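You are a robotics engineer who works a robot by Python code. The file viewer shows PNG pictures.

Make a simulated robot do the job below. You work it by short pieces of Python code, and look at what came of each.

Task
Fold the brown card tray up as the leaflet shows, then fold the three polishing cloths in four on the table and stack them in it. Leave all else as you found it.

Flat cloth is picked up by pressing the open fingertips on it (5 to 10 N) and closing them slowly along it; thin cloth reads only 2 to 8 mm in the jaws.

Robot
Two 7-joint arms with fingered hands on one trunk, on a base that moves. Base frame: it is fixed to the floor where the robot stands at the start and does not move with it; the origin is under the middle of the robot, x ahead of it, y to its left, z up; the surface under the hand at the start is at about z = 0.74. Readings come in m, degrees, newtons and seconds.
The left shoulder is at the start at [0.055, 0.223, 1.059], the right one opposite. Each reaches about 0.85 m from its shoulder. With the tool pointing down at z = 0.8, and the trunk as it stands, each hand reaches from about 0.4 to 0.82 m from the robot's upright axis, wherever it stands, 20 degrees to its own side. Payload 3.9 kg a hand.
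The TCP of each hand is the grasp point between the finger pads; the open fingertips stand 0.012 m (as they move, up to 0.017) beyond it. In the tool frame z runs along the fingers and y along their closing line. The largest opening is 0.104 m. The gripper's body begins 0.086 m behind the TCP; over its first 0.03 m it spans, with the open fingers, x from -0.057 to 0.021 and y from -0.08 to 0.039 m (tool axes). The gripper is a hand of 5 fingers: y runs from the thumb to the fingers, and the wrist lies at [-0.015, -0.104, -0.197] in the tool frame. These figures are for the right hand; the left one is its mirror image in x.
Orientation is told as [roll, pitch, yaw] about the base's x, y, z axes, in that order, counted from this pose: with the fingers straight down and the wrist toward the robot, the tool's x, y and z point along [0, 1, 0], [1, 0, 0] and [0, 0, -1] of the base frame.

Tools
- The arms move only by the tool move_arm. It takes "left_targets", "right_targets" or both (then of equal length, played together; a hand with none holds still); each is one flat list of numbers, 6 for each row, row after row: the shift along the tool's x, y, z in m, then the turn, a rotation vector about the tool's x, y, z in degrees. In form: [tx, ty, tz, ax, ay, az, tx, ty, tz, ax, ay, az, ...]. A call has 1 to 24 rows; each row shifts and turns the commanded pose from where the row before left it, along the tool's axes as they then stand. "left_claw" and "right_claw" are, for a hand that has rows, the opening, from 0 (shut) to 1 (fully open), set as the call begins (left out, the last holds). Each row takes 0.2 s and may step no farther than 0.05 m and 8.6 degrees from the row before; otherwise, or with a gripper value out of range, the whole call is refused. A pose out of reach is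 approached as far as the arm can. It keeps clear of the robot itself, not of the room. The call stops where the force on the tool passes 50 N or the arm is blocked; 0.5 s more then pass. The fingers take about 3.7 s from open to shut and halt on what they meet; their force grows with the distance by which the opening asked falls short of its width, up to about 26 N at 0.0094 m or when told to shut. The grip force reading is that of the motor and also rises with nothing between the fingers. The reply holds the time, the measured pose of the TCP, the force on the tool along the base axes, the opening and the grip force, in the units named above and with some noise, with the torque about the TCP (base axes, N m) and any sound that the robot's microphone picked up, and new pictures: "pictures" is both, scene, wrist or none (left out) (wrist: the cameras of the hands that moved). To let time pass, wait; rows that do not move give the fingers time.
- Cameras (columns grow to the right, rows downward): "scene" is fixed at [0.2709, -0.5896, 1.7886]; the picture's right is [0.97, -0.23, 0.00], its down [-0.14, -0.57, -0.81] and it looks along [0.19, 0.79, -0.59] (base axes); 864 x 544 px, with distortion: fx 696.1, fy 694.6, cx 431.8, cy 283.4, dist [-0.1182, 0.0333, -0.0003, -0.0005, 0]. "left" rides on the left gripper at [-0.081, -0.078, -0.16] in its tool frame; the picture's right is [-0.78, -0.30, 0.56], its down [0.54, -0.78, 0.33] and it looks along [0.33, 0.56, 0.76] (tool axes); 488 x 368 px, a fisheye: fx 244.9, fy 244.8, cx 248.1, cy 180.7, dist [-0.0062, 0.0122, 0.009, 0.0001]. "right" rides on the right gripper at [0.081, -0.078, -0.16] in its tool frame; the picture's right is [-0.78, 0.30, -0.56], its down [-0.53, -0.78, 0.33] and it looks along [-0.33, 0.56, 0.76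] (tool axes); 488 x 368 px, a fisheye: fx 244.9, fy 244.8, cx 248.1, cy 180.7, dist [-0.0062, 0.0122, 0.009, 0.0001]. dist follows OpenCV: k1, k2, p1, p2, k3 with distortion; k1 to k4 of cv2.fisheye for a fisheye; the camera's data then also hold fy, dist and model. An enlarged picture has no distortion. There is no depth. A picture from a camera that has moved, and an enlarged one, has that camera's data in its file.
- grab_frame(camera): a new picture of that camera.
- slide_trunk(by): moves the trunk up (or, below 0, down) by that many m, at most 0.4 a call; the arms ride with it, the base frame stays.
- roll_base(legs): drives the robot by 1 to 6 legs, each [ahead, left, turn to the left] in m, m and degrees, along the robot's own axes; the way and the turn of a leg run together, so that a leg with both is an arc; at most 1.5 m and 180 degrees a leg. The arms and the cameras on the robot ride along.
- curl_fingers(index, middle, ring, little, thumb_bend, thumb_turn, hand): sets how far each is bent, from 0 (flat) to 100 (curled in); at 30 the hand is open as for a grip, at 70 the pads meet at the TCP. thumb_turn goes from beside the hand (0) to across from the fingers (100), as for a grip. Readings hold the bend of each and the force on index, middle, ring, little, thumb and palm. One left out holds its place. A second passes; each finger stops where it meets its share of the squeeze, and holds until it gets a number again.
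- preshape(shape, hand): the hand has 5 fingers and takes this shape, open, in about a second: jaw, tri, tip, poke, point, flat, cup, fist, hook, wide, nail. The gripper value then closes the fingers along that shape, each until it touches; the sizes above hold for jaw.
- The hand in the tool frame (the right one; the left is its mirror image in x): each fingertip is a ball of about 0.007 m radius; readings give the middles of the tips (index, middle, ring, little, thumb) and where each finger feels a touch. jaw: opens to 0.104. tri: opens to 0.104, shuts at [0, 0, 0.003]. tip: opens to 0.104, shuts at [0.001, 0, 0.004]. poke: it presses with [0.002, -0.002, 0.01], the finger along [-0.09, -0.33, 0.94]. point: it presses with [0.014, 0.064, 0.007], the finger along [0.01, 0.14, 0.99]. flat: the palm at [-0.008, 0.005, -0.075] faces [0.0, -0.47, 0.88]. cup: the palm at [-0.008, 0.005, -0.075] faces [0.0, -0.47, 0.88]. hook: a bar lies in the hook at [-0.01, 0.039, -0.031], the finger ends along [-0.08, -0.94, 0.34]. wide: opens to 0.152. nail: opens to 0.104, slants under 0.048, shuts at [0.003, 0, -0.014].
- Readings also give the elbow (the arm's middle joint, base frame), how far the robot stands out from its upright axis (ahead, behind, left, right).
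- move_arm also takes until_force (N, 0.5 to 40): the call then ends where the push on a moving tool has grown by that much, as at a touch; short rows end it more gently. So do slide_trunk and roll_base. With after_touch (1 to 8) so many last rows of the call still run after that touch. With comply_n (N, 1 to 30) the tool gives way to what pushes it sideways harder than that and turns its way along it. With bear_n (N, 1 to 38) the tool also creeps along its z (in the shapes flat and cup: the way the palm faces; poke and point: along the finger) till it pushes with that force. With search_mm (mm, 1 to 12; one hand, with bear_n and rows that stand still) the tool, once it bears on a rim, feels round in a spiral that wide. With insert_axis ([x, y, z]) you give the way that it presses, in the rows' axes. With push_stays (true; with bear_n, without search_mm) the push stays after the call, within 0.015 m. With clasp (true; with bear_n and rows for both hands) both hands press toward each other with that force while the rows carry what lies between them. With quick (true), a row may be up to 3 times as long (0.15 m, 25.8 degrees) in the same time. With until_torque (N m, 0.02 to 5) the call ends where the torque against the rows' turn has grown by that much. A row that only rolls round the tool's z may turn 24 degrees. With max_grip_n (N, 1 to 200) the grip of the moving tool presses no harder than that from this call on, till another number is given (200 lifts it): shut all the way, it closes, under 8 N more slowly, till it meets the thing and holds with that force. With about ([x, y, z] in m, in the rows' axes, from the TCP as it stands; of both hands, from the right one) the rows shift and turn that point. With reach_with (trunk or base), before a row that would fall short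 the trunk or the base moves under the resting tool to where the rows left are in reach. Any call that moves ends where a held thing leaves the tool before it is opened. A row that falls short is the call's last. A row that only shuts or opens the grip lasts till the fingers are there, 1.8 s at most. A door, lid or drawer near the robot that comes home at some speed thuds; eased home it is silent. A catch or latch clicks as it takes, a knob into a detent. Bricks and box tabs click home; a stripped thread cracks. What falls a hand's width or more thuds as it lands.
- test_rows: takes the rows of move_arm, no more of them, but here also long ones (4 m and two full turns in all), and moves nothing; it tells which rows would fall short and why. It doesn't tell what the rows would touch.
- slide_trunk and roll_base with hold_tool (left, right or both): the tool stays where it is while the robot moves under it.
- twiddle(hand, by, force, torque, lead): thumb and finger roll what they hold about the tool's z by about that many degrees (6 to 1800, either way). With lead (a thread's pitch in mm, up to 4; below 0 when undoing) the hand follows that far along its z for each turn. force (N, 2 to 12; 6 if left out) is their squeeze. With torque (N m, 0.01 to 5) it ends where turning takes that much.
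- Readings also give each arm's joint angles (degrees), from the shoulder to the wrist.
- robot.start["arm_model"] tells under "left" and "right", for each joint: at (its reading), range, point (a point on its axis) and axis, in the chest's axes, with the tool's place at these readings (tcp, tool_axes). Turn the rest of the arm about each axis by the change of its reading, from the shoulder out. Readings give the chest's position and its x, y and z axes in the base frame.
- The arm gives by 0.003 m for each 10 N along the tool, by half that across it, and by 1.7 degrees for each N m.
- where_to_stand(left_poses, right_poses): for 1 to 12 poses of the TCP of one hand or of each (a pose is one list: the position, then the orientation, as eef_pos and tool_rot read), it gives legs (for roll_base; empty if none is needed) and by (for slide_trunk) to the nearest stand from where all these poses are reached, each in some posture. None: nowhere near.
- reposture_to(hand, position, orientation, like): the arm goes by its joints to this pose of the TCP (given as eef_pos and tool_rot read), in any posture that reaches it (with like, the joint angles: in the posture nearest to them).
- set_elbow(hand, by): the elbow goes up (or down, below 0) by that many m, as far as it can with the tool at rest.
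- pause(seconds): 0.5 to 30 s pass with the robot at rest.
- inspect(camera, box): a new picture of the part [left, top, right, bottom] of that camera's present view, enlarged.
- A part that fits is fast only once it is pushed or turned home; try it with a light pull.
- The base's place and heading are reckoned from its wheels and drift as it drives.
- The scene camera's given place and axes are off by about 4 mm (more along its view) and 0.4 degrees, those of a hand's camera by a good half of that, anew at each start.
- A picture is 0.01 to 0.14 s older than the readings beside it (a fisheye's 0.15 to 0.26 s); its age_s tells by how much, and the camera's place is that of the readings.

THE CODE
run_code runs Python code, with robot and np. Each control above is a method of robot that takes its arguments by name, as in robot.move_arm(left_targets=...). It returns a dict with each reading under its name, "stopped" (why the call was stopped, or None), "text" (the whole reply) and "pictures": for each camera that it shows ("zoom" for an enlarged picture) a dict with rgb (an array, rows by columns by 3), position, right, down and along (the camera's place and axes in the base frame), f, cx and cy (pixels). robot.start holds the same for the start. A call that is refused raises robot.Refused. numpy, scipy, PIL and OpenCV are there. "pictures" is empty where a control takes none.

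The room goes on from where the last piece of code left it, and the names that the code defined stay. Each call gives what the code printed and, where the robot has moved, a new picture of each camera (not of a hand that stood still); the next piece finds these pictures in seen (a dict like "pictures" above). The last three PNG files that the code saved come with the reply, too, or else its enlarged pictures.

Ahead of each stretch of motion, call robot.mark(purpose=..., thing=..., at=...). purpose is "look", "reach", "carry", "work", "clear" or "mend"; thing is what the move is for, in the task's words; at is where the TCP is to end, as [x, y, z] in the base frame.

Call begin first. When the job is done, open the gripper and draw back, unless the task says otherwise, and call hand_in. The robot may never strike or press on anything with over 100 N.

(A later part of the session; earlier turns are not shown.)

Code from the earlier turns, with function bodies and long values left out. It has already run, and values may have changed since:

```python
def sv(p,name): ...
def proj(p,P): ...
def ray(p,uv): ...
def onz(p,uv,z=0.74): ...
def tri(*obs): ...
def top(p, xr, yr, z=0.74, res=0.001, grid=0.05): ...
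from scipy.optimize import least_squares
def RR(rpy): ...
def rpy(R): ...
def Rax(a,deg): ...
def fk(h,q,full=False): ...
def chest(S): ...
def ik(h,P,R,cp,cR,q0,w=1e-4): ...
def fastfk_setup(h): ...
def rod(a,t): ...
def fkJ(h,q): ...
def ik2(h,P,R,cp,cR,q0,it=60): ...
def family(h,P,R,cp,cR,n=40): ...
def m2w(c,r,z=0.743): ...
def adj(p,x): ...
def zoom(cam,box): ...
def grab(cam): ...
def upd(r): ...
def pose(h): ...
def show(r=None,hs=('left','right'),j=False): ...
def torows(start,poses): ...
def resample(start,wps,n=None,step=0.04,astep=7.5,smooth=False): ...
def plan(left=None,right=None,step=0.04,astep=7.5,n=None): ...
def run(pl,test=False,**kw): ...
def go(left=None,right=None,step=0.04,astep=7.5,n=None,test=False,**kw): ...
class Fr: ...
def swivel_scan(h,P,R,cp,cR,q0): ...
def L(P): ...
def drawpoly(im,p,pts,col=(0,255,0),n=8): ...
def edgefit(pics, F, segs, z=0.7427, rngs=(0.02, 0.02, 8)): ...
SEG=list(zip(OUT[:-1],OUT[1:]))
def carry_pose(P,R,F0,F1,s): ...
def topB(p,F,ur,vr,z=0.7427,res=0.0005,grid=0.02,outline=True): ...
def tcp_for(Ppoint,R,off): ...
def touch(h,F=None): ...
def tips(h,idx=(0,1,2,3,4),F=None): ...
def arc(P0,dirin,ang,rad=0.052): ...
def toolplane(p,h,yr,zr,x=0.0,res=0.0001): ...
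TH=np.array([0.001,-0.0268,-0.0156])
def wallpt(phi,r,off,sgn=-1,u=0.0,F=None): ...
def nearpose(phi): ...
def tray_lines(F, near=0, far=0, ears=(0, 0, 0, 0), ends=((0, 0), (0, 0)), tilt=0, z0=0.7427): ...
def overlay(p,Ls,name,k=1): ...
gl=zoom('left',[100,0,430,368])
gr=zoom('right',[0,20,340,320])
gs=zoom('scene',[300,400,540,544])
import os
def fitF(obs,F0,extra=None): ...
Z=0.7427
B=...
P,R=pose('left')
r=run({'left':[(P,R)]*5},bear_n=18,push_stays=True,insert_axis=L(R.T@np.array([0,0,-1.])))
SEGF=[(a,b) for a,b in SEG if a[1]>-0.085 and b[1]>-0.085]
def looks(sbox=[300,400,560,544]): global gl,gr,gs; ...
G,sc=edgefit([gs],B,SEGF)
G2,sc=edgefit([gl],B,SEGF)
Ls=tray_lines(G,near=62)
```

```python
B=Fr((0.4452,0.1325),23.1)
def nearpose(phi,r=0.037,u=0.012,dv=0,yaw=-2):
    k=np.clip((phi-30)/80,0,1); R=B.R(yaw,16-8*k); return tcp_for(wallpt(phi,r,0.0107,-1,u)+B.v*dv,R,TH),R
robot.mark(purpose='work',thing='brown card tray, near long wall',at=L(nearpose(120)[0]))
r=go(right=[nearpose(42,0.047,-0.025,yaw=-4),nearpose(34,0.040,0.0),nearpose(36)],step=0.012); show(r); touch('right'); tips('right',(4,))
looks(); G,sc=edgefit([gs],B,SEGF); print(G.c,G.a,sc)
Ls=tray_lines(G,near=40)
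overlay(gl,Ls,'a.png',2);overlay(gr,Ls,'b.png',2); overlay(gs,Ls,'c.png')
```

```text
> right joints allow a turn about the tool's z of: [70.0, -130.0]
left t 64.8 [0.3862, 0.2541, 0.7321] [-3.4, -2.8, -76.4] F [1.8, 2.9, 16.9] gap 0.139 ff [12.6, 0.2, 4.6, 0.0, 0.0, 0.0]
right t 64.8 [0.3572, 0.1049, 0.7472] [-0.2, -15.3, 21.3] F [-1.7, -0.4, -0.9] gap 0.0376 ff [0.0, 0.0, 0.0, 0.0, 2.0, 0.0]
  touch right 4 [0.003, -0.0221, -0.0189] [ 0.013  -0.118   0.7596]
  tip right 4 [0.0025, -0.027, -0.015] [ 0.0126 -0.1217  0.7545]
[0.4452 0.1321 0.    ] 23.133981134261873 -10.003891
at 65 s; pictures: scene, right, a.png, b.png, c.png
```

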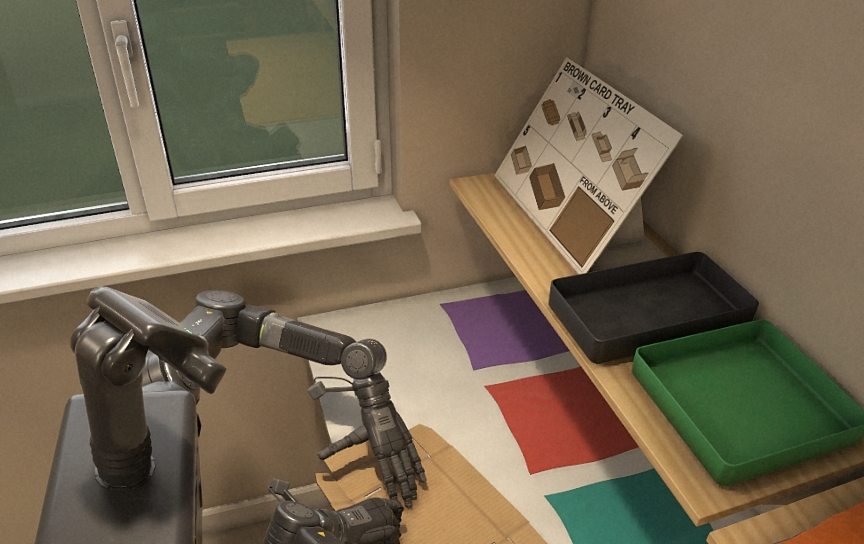

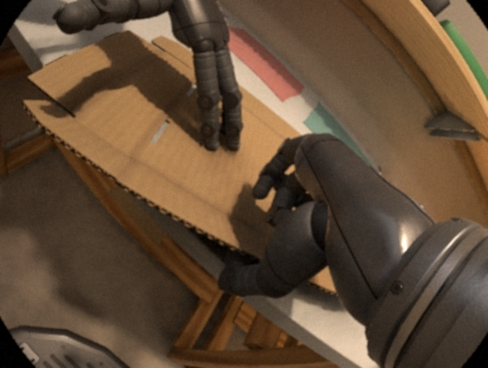

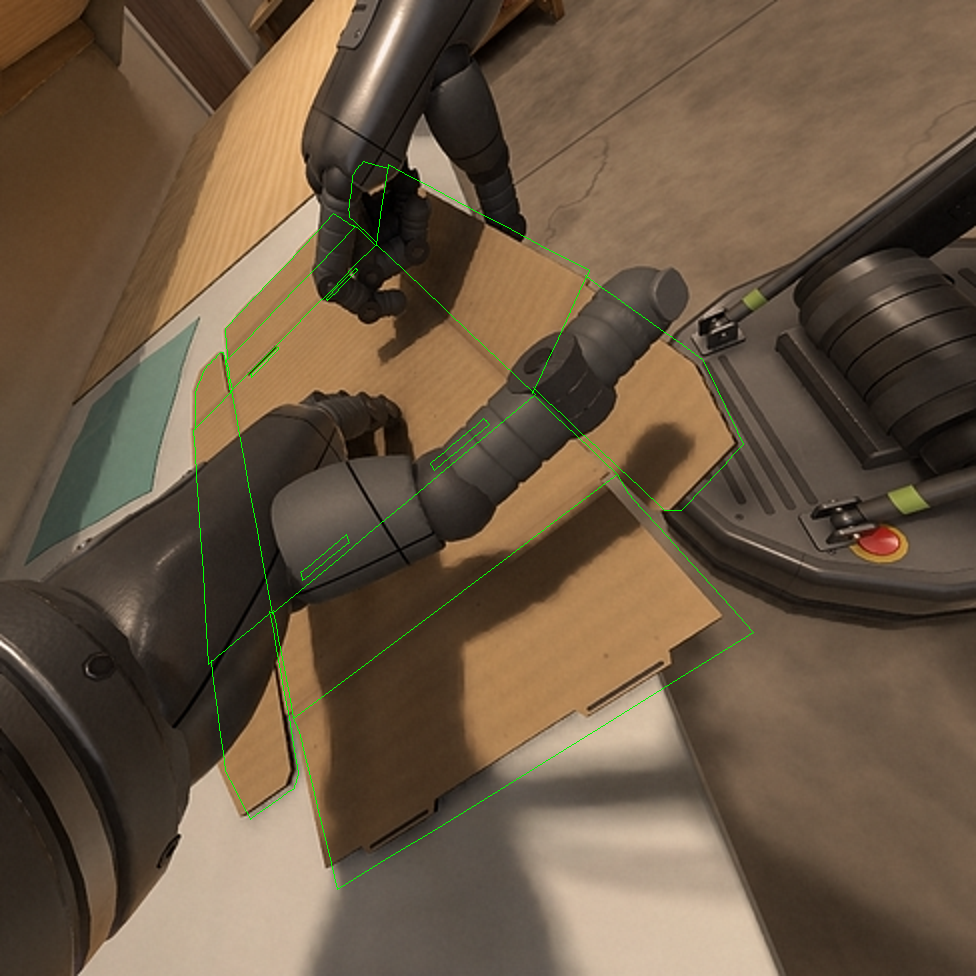

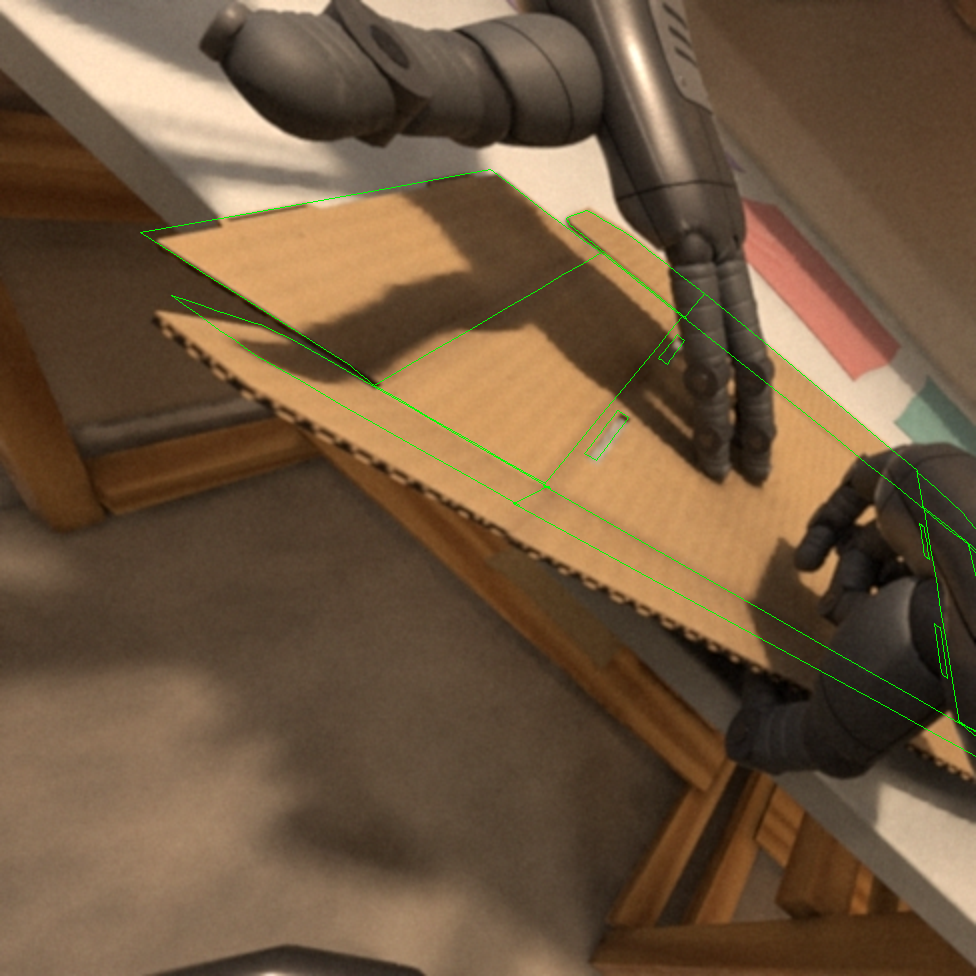

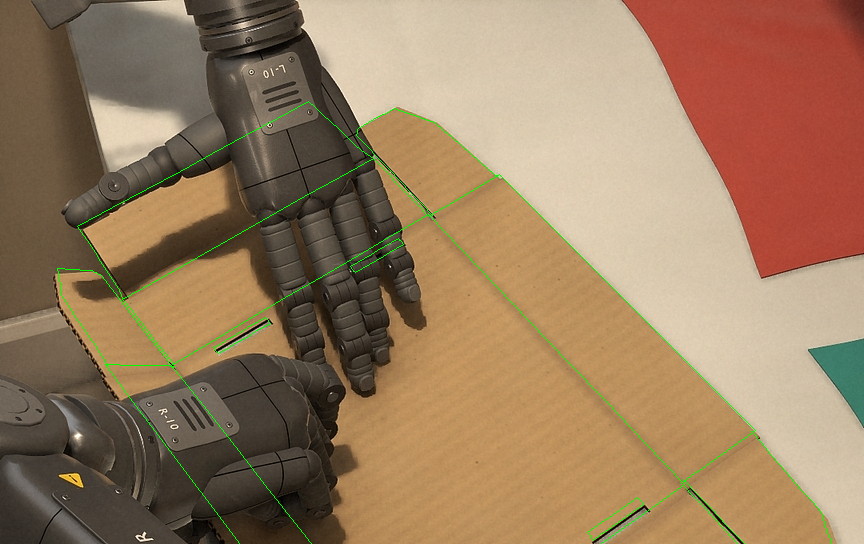

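```python
for seq in [(42,52,62,72,82,92),(102,112,122,130)]:
    r=run({'right':[nearpose(a,0.038,dv=0.003*min(1,(a-36)/50)) for a in seq]}); show(r); touch('right'); tips('right',(4,))
    gs=zoom('scene',[300,400,560,544]); G,sc=edgefit([gs],B,SEGF); print(G.c,G.a,sc,B.l(G.c))
    if np.linalg.norm(G.c-B.c)>0.007: break
looks()
Ls=tray_lines(G,near=seq[-1])
overlay(gl,Ls,'a.png',2);overlay(gr,Ls,'b.png',2); overlay(gs,Ls,'c.png')
```

```text
> right joints allow a turn about the tool's z of: [80.0, -70.0]
left t 66.6 [0.386, 0.2529, 0.7322] [-3.2, -2.9, -76.4] F [1.3, 1.2, 17.7] gap 0.1396 ff [11.0, 0.0, 6.9, 0.0, 0.0, 0.0]
right t 66.6 [0.3809, 0.1157, 0.7687] [0.2, -10.0, 21.1] F [-5.5, -4.2, -2.9] gap 0.0374 ff [0.0, 0.1, 0.1, 0.0, 6.7, 0.1]
  touch right 4 [0.0008, -0.0199, -0.0092] [ 0.0113 -0.0869  0.7743]
  tip right 4 [0.0025, -0.027, -0.015] [ 0.0132 -0.0948  0.7788]
[0.4464 0.1324 0.    ] 23.47546294248008 -9.772994 [-0.0006  0.001   0.    ]
  > right joints allow a turn about the tool's z of: [90.0, -70.0]
left t 68.2 [0.3849, 0.2534, 0.7318] [-3.3, -2.9, -76.5] F [-0.1, 1.5, 18.1] gap 0.1414 ff [11.4, 0.2, 6.3, 0.0, 0.0, 0.1]
right t 68.2 [0.4068, 0.1278, 0.7699] [0.0, -7.8, 20.9] F [-3.5, 0.2, 2.5] gap 0.0379 ff [0.0, 0.0, 0.0, 0.0, 3.6, 0.0]
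  touch right 4 [0.0006, -0.0201, -0.0083] [ 0.0121 -0.0582  0.7754]
  tip right 4 [0.0035, -0.0262, -0.0153] [ 0.0153 -0.065   0.7815]
[0.4495 0.1337 0.    ] 24.460818508607982 -9.680923 [-0.0006  0.0044  0.    ]
at 68 s; pictures: scene, right, a.png, b.png, c.png
```

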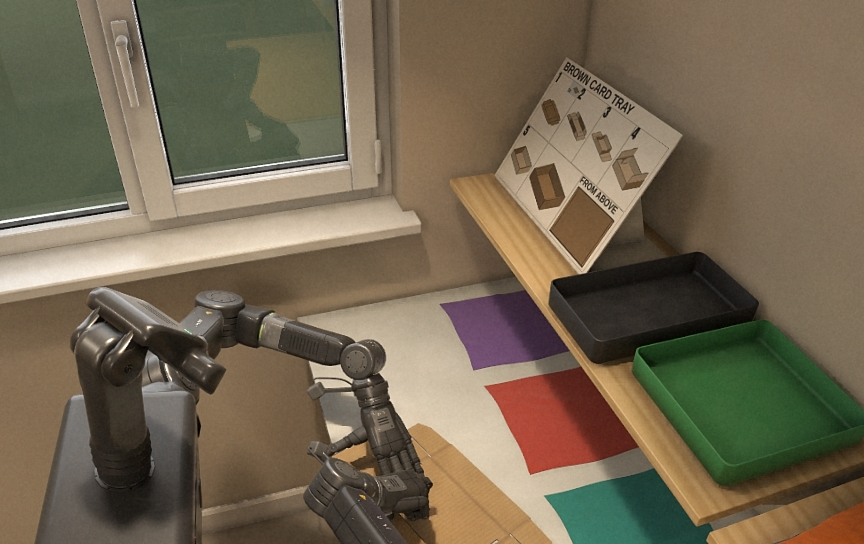

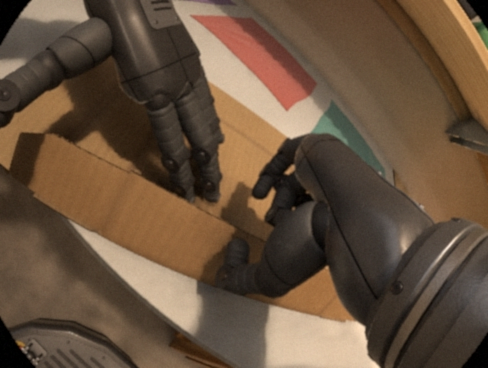

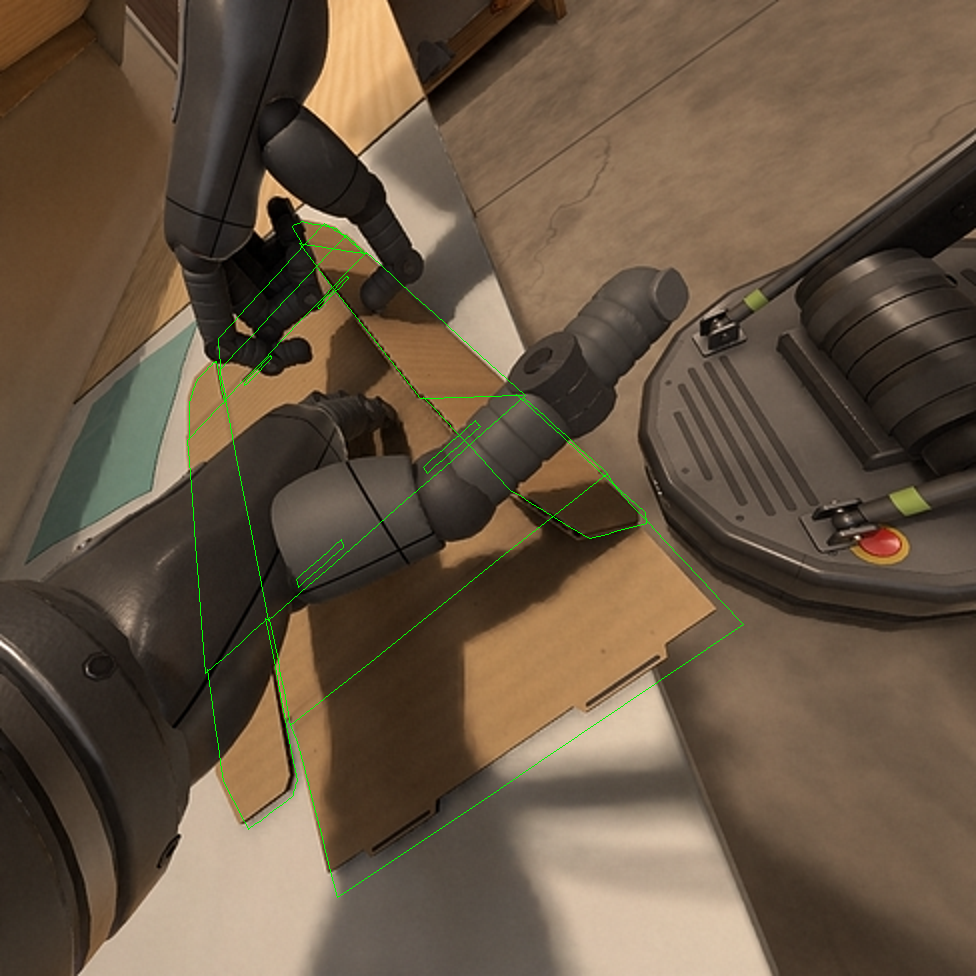

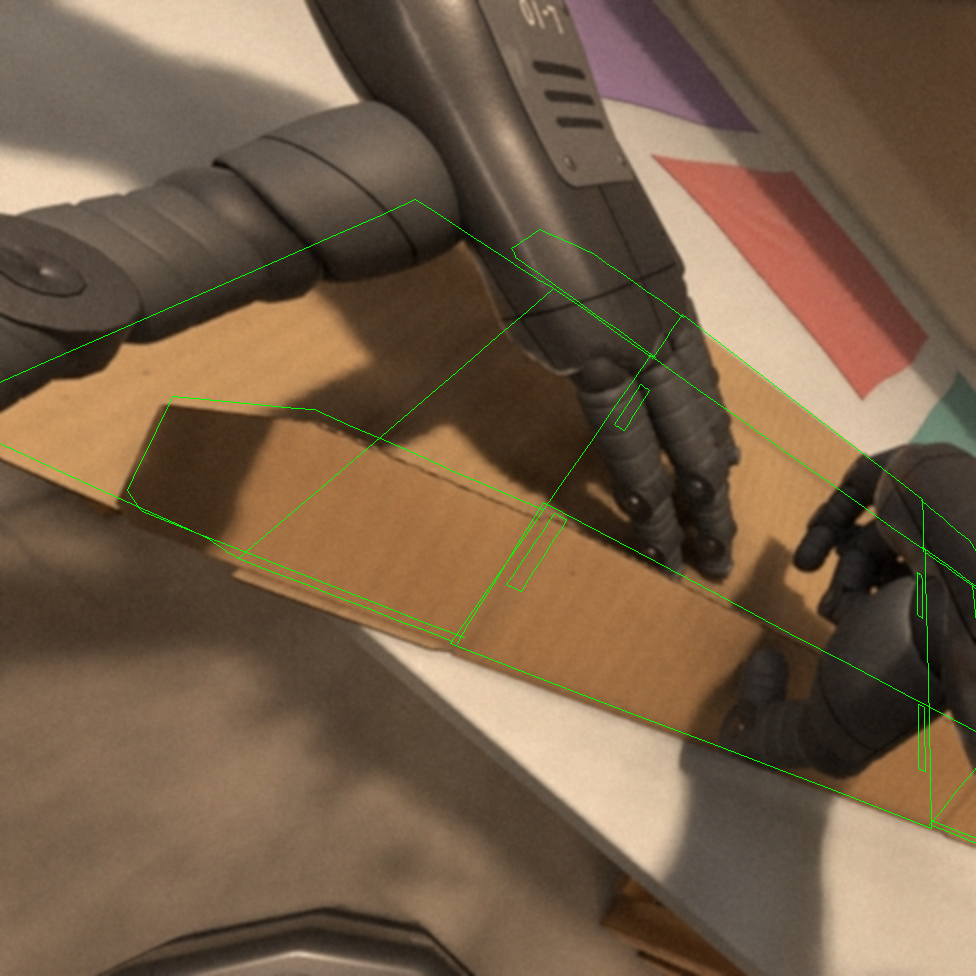

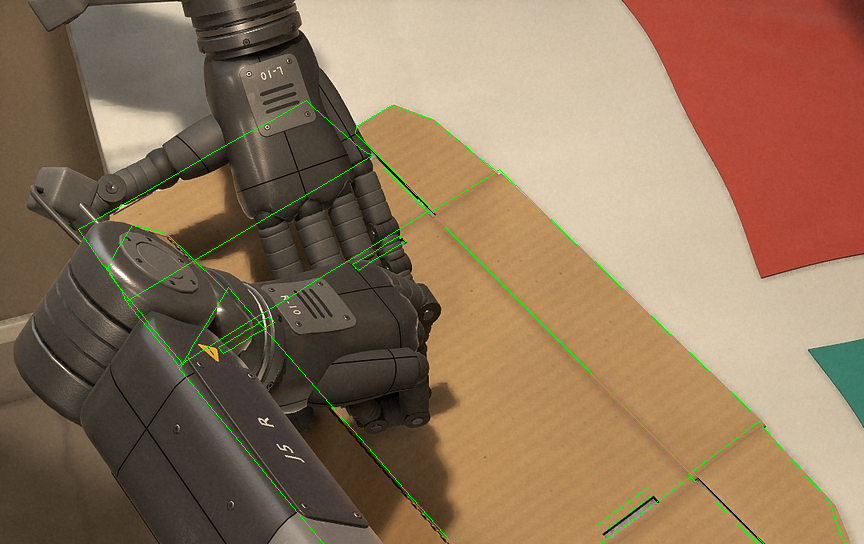

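```python
B=Fr((0.449,0.1335),24.3)
R=B.R(0,3)
robot.mark(purpose='clear',thing='brown card tray, near long wall',at=L(B.w(-0.03,-0.088,0.815)))
r=run({'right':[nearpose(a,0.040,yaw=-2) for a in (118,105,92,80)]+[(tcp_for(B.w(0.0,-0.112,0.795),B.R(-1,6),TH),B.R(-1,6)),(tcp_for(B.w(-0.02,-0.114,0.815),R,TH),R),(B.w(-0.028,-0.089,0.815),B.R(0,0))]}); show(r)
looks(); G,sc=edgefit([gs],B,SEGF); print(G.c,G.a,sc)
Ls=tray_lines(G,near=90)
overlay(gl,Ls,'a.png',2);overlay(gr,Ls,'b.png',2); overlay(gs,Ls,'c.png')
```

```text
> right joints allow a turn about the tool's z of: [90.0, -240.0]
left t 71.1 [0.3861, 0.2538, 0.7319] [-3.1, -3.0, -76.4] F [0.8, 3.5, 18.5] gap 0.1405 ff [8.6, 1.0, 8.9, 0.0, 0.0, 0.1]
right t 71.1 [0.3802, 0.0711, 0.8131] [-0.2, 0.0, 24.2] F [-0.1, 0.0, 0.1] gap 0.0376 ff [0.0, 0.0, 0.1, 0.0, 0.0, 0.0]
[0.4491 0.1342 0.    ] 24.432887409346222 -9.482308
at 71 s; pictures: scene, right, a.png, b.png, c.png
```

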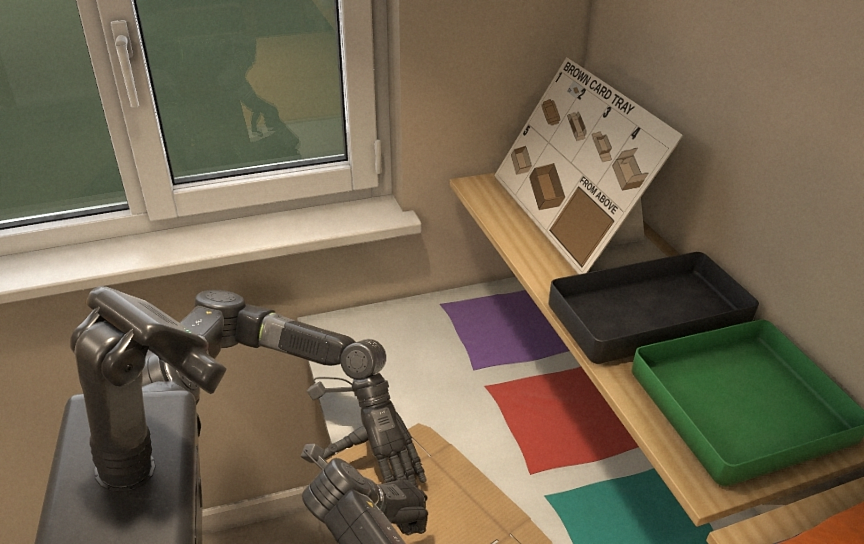

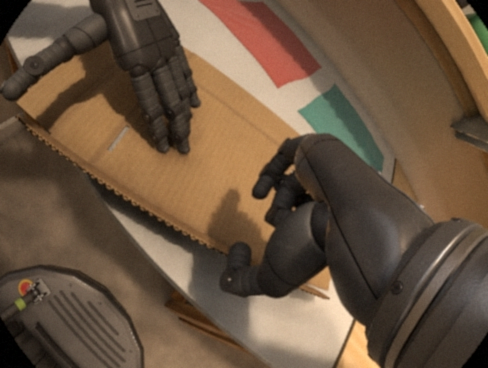

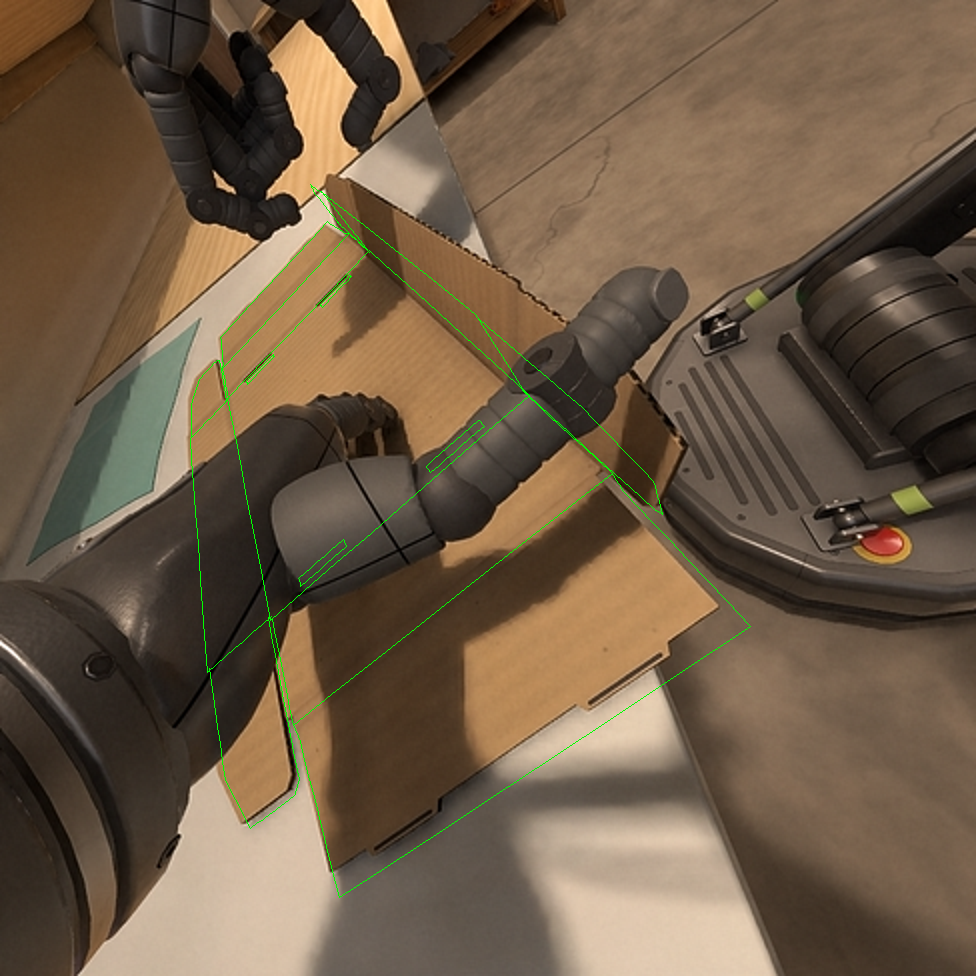

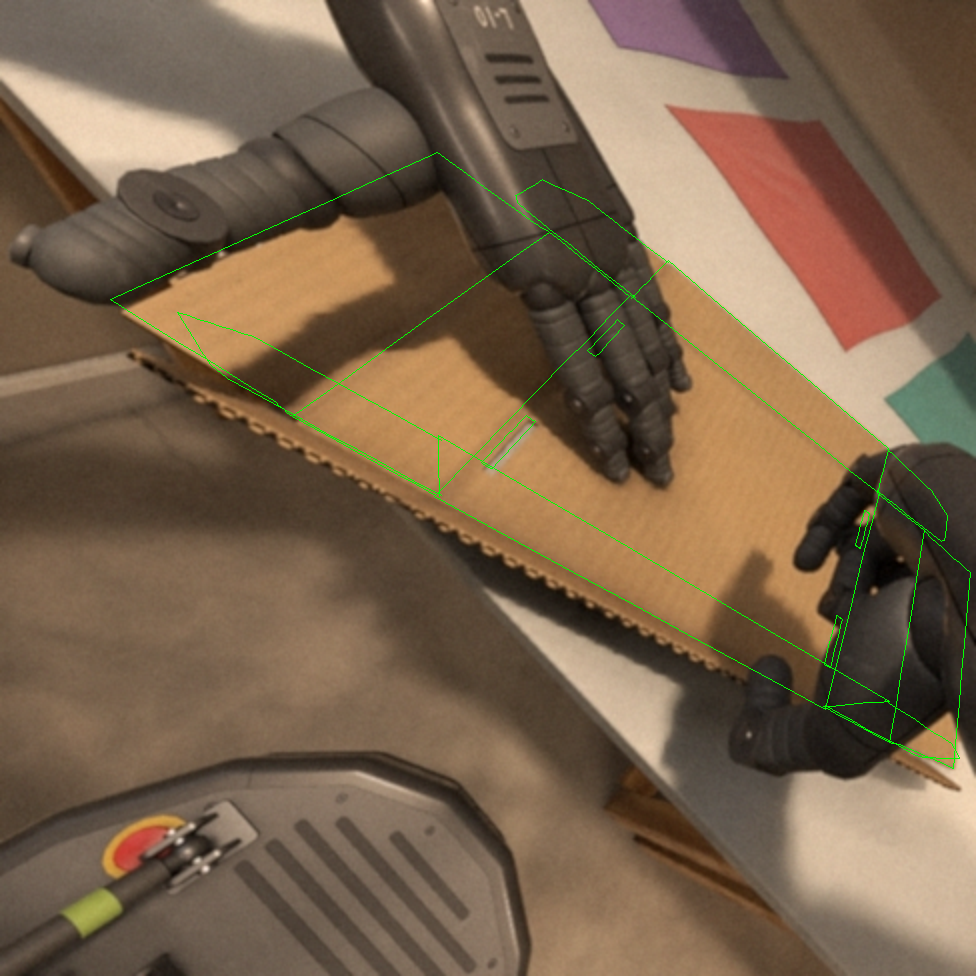

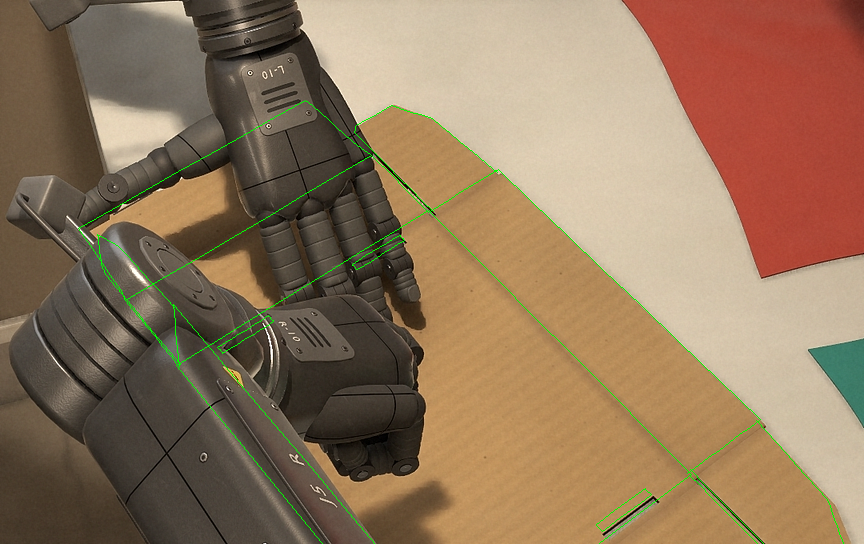

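```python
B=G
def angle_from(p,uv,F,sgn=-1,r=0.053,off=0.0013):
    o,d=ray(p,uv); best=[]
    for phi in np.arange(0,181,0.5):
        W=wallpt(phi,r,off,sgn,0,F); n=np.cross(d,F.u); n/=np.linalg.norm(n); best.append((abs((W-o)@n),phi))
    return [(round(e*1000,2),a) for i,(e,a) in enumerate(best[1:-1],1) if e<best[i-1][0] and e<best[i+1][0]]
print(angle_from(gr,(600/2,608/2),B),angle_from(gr,(460/2,538/2),B),angle_from(gl,(440/2,236/2),B))
```

```text
[(np.float64(0.08), np.float64(64.0))] [(np.float64(0.2), np.float64(62.5))] [(np.float64(0.12), np.float64(71.5))]
at 71 s; pictures: none, as the robot has not moved
```

```python
def nearpose(phi,r=0.040,u=0.005,dv=0,yaw=-2):
    k=np.clip((phi-30)/80,0,1); R=B.R(yaw,12-10*k); return tcp_for(wallpt(phi,r,0.0107,-1,u)+B.v*dv,R,TH),R
robot.mark(purpose='work',thing='brown card tray, near long wall',at=L(nearpose(157)[0]))
R=B.R(-1,5)
pre=[(tcp_for(B.w(-0.015,-0.122,0.815),R,TH),R),(tcp_for(B.w(0,-0.128,0.795),R,TH),R),nearpose(55,0.044)]
r=run({'right':pre+[nearpose(a,0.041) for a in (66,78,90,102,114,125,135,144,151,157,158)]}); show(r); touch('right'); tips('right',(4,))
looks(); G,sc=edgefit([gs],B,SEGF); print(G.c,G.a,sc)
Ls=tray_lines(G,near=155)
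overlay(gl,Ls,'a.png',2);overlay(gr,Ls,'b.png',2)
```

```text
> right joints allow a turn about the tool's z of: [100.0, -60.0]
left t 74.4 [0.3859, 0.2538, 0.7314] [-3.0, -2.9, -75.9] F [4.0, 3.7, 18.4] gap 0.1411 ff [12.3, 0.5, 5.9, 0.0, 0.0, 0.0]
right t 74.4 [0.4192, 0.1261, 0.7604] [-0.1, -1.6, 22.7] F [-13.3, -8.7, 16.8] gap 0.0398 ff [0.0, 0.0, 0.0, 0.0, 22.8, 0.0]
  touch right 4 [-0.0045, -0.022, -0.0083] [ 0.0012 -0.0529  0.7681]
  tip right 4 [0.0005, -0.0282, -0.0153] [ 0.0064 -0.0592  0.7749]
[0.4517 0.1347 0.    ] 25.541500972624643 -9.966759
at 74 s; pictures: scene, right, a.png, b.png
```

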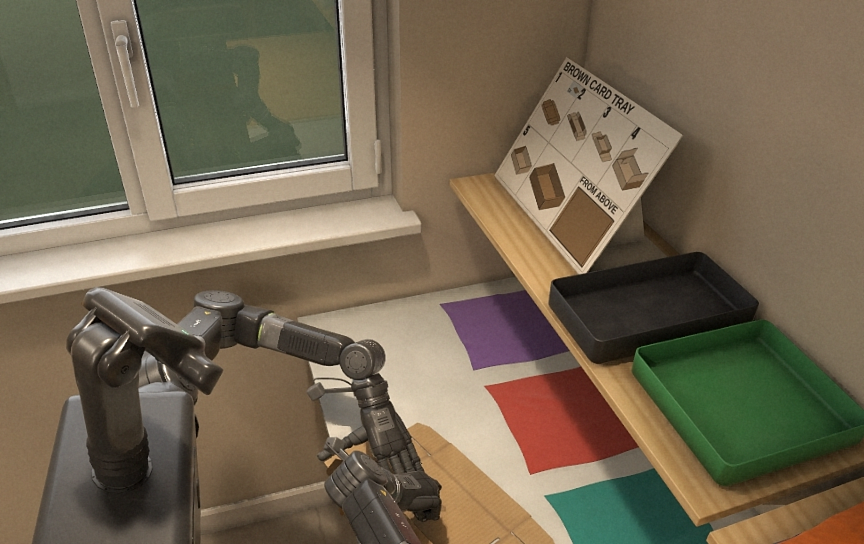

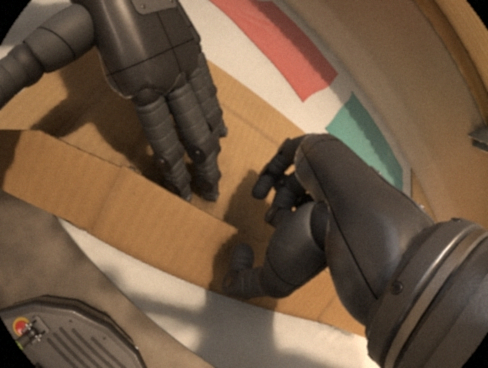

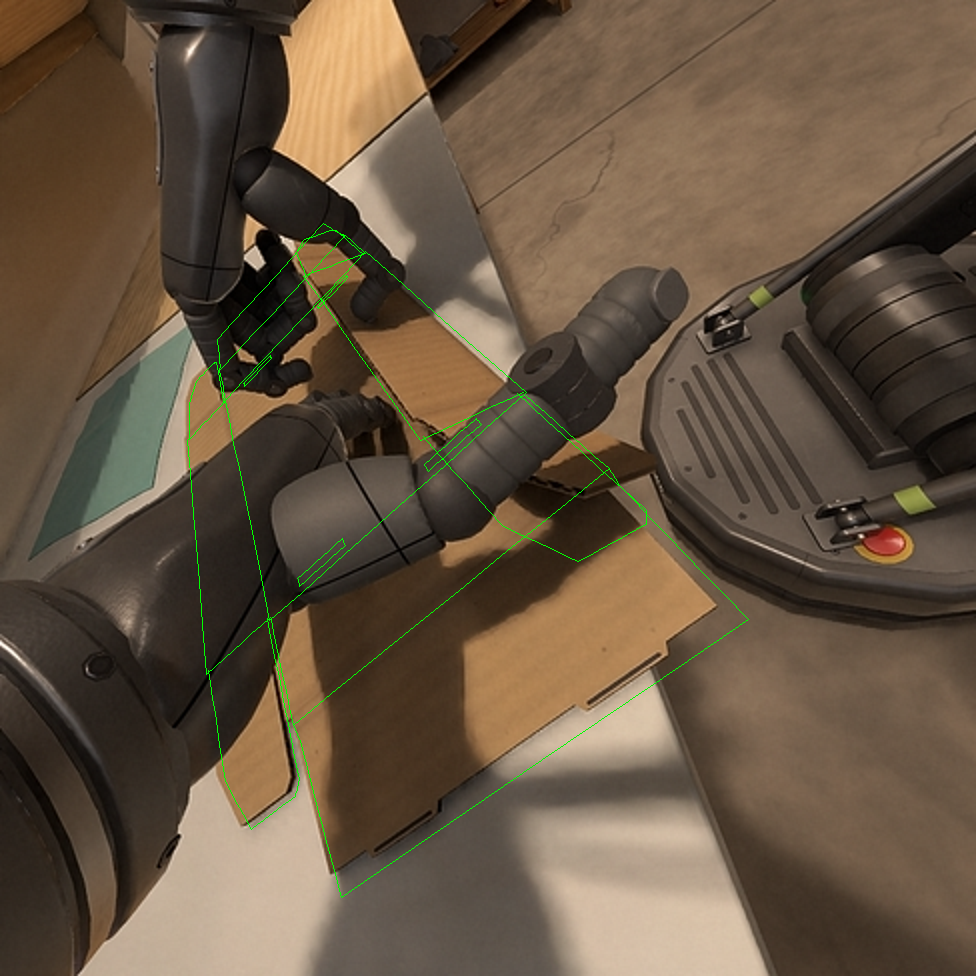

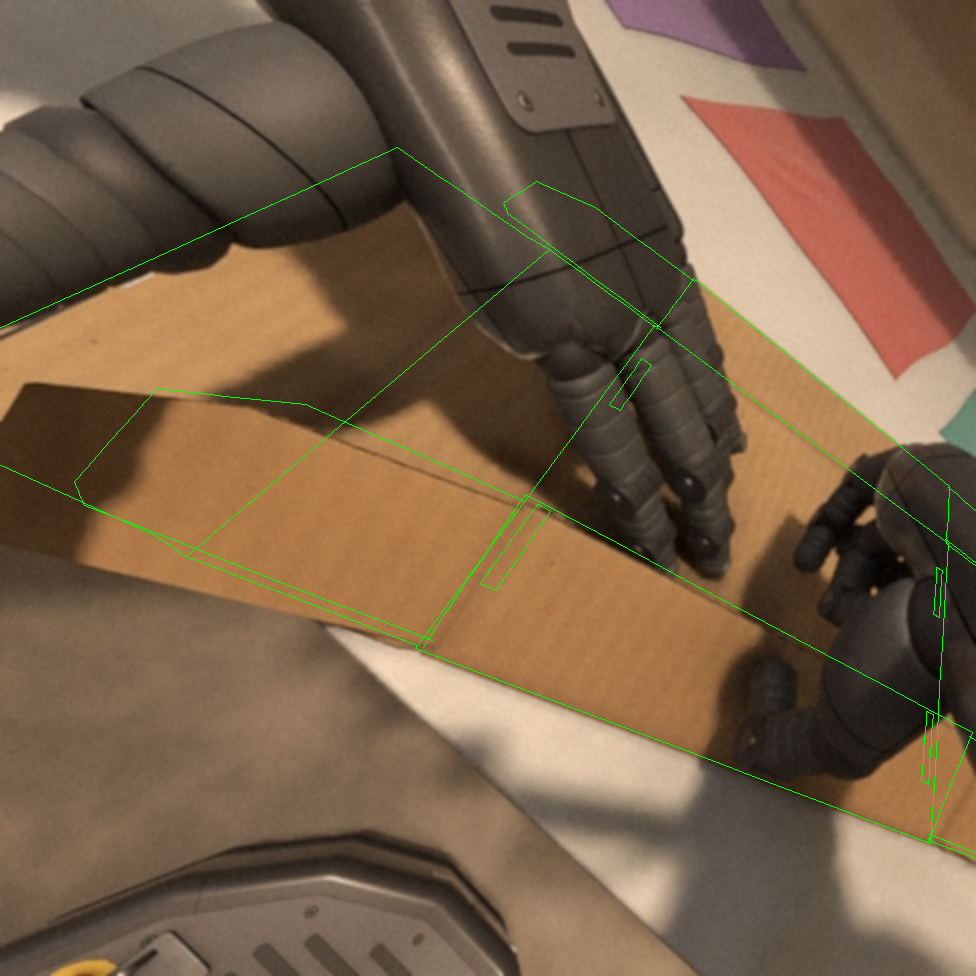

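```python
B=G
R=B.R(0,3)
robot.mark(purpose='clear',thing='brown card tray, near long wall',at=L(B.w(-0.03,-0.1,0.815)))
r=run({'right':[nearpose(a,0.041) for a in (135,120,105,90,76,64)]+[(tcp_for(B.w(-0.005,-0.128,0.792),B.R(-1,6),TH),B.R(-1,6)),(tcp_for(B.w(-0.02,-0.128,0.812),R,TH),R),(B.w(-0.028,-0.1,0.812),B.R(0,0))]}); show(r)
looks(); G,sc=edgefit([gs],B,SEGF); print(G.c,G.a,sc)
Ls=tray_lines(G,near=72)
overlay(gl,Ls,'a.png',2);overlay(gr,Ls,'b.png',2)
```

```text
> right joints allow a turn about the tool's z of: [90.0, -240.0]
left t 76.8 [0.3867, 0.2537, 0.7315] [-3.1, -3.0, -76.4] F [1.6, 2.2, 18.7] gap 0.1409 ff [12.3, 0.2, 6.3, 0.0, 0.0, 0.0]
right t 76.8 [0.3786, 0.0666, 0.8046] [0.2, -0.3, 25.4] F [-0.3, 0.1, -0.1] gap 0.0374 ff [0.1, 0.1, 0.0, 0.0, 0.0, 0.0]
[0.4515 0.1351 0.    ] 25.410884422554716 -9.909895
at 77 s; pictures: scene, right, a.png, b.png
```

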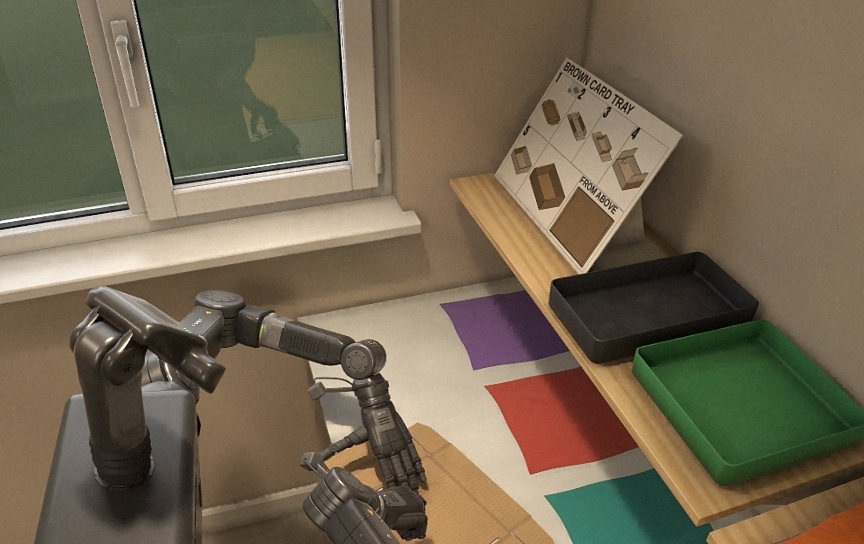

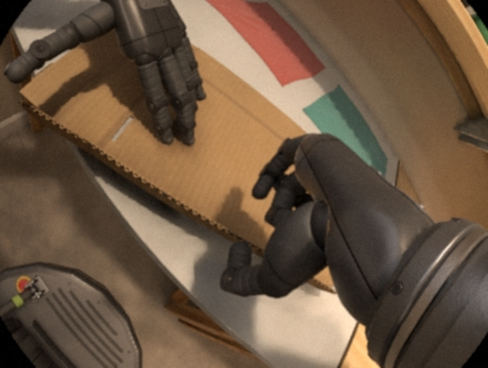

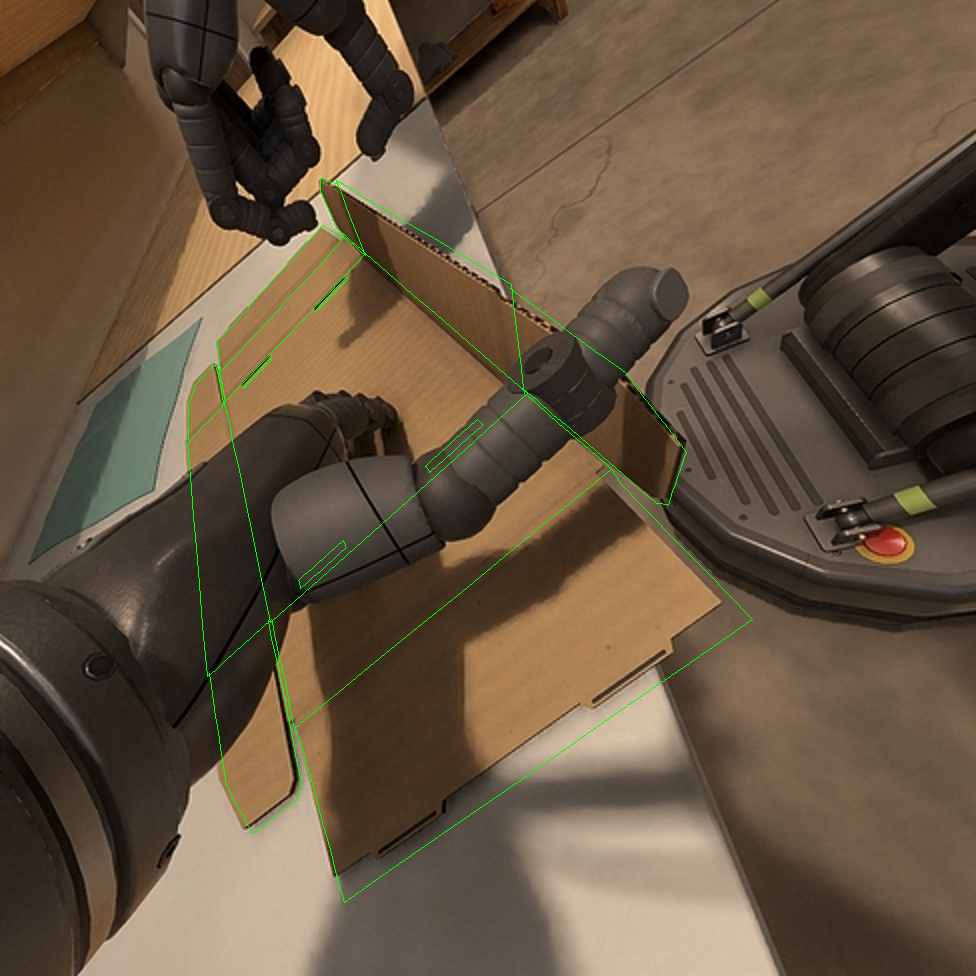

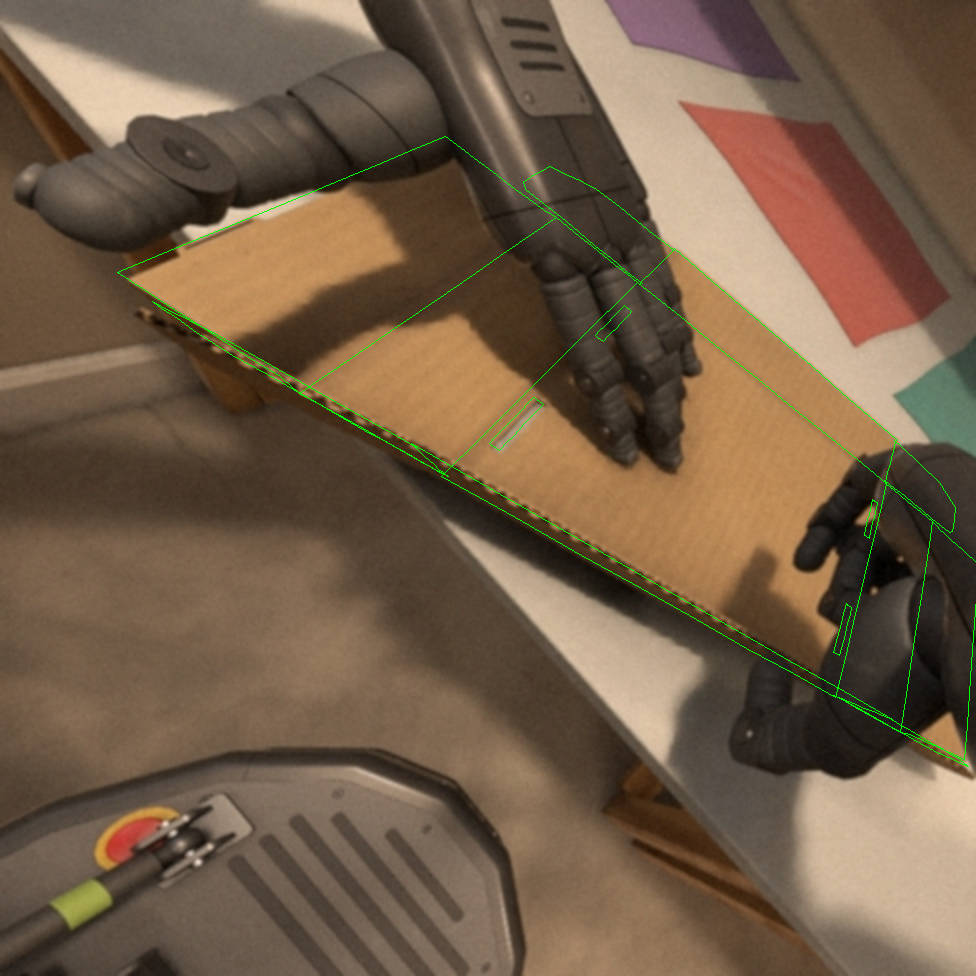

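```python
B=G
P,R=pose('left'); Pr,Rr=pose('right')
Rg=B.R(0,14); Pg=wallpt(72,0.040,0.0013,-1,-0.025)
robot.mark(purpose='reach',thing='brown card tray, near long wall',at=L(Pg))
r=go(left=[(P+[0.002,0.002,0.03],R),(P+[0.04,0.02,0.085],RR([0,-3,-62]))],right=[(Pg+[0,0,0.04],Rg)],step=0.03,astep=5); show(r)
r=upd(robot.preshape(shape='hook',hand='left')); r=upd(robot.preshape(shape='jaw',hand='right')); show(r); tips('left'); tips('right')
sv(zoom('scene',[330,330,480,480]),'a.png')
```

```text
> left joints allow a turn about the tool's z of: [170.0, -160.0]
  > right joints allow a turn about the tool's z of: [70.0, -70.0]
left t 78.7 [0.4243, 0.271, 0.805] [-0.1, 0.1, -62.5] F [-0.3, 0.0, 0.0] gap 0.1371 ff [0.0, 0.1, 0.0, 0.0, 0.1, 0.1]
right t 78.7 [0.372, 0.0693, 0.82] [0.0, -13.8, 25.4] F [0.4, 0.6, 0.0] gap 0.0374 ff [0.0, 0.0, 0.1, 0.1, 0.0, 0.1]
left t 81.2 [0.4243, 0.2712, 0.8047] [-0.1, 0.1, -62.5] F [-0.4, 0.1, 0.1] gap 0.04 ff [0.0, 0.1, 0.1, 0.0, 0.1, 0.0]
right t 81.2 [0.372, 0.0693, 0.8198] [0.0, -13.7, 25.4] F [0.4, 0.6, 0.1] gap 0.0976 ff [0.0, 0.0, 0.0, 0.1, 0.0, 0.0]
  tip left 0 [-0.0079, 0.0326, -0.0168] [0.1017 0.0272 0.8215]
  tip left 1 [0.0098, 0.0377, -0.0114] [0.0973 0.0451 0.816 ]
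  tip left 2 [0.0289, 0.0311, -0.015] [0.1046 0.0639 0.8196]
  tip left 3 [0.0468, 0.0204, -0.0304] [0.1159 0.0815 0.835 ]
  tip left 4 [-0.0494, 0.0477, -0.0426] [ 0.0851 -0.0137  0.8473]
  tip right 0 [0.0059, 0.0593, 0.0032] [-0.0194 -0.0416  0.8307]
  tip right 1 [-0.0109, 0.0562, 0.0039] [-0.0362 -0.0445  0.8293]
  tip right 2 [-0.0277, 0.0527, 0.0022] [-0.053  -0.0483  0.8301]
  tip right 3 [-0.0432, 0.046, -0.0142] [-0.0685 -0.0587  0.8445]
  tip right 4 [0.0008, -0.0586, 0.002] [-0.0245 -0.1565  0.804 ]
at 81 s; pictures: scene, right, left, a.png
```

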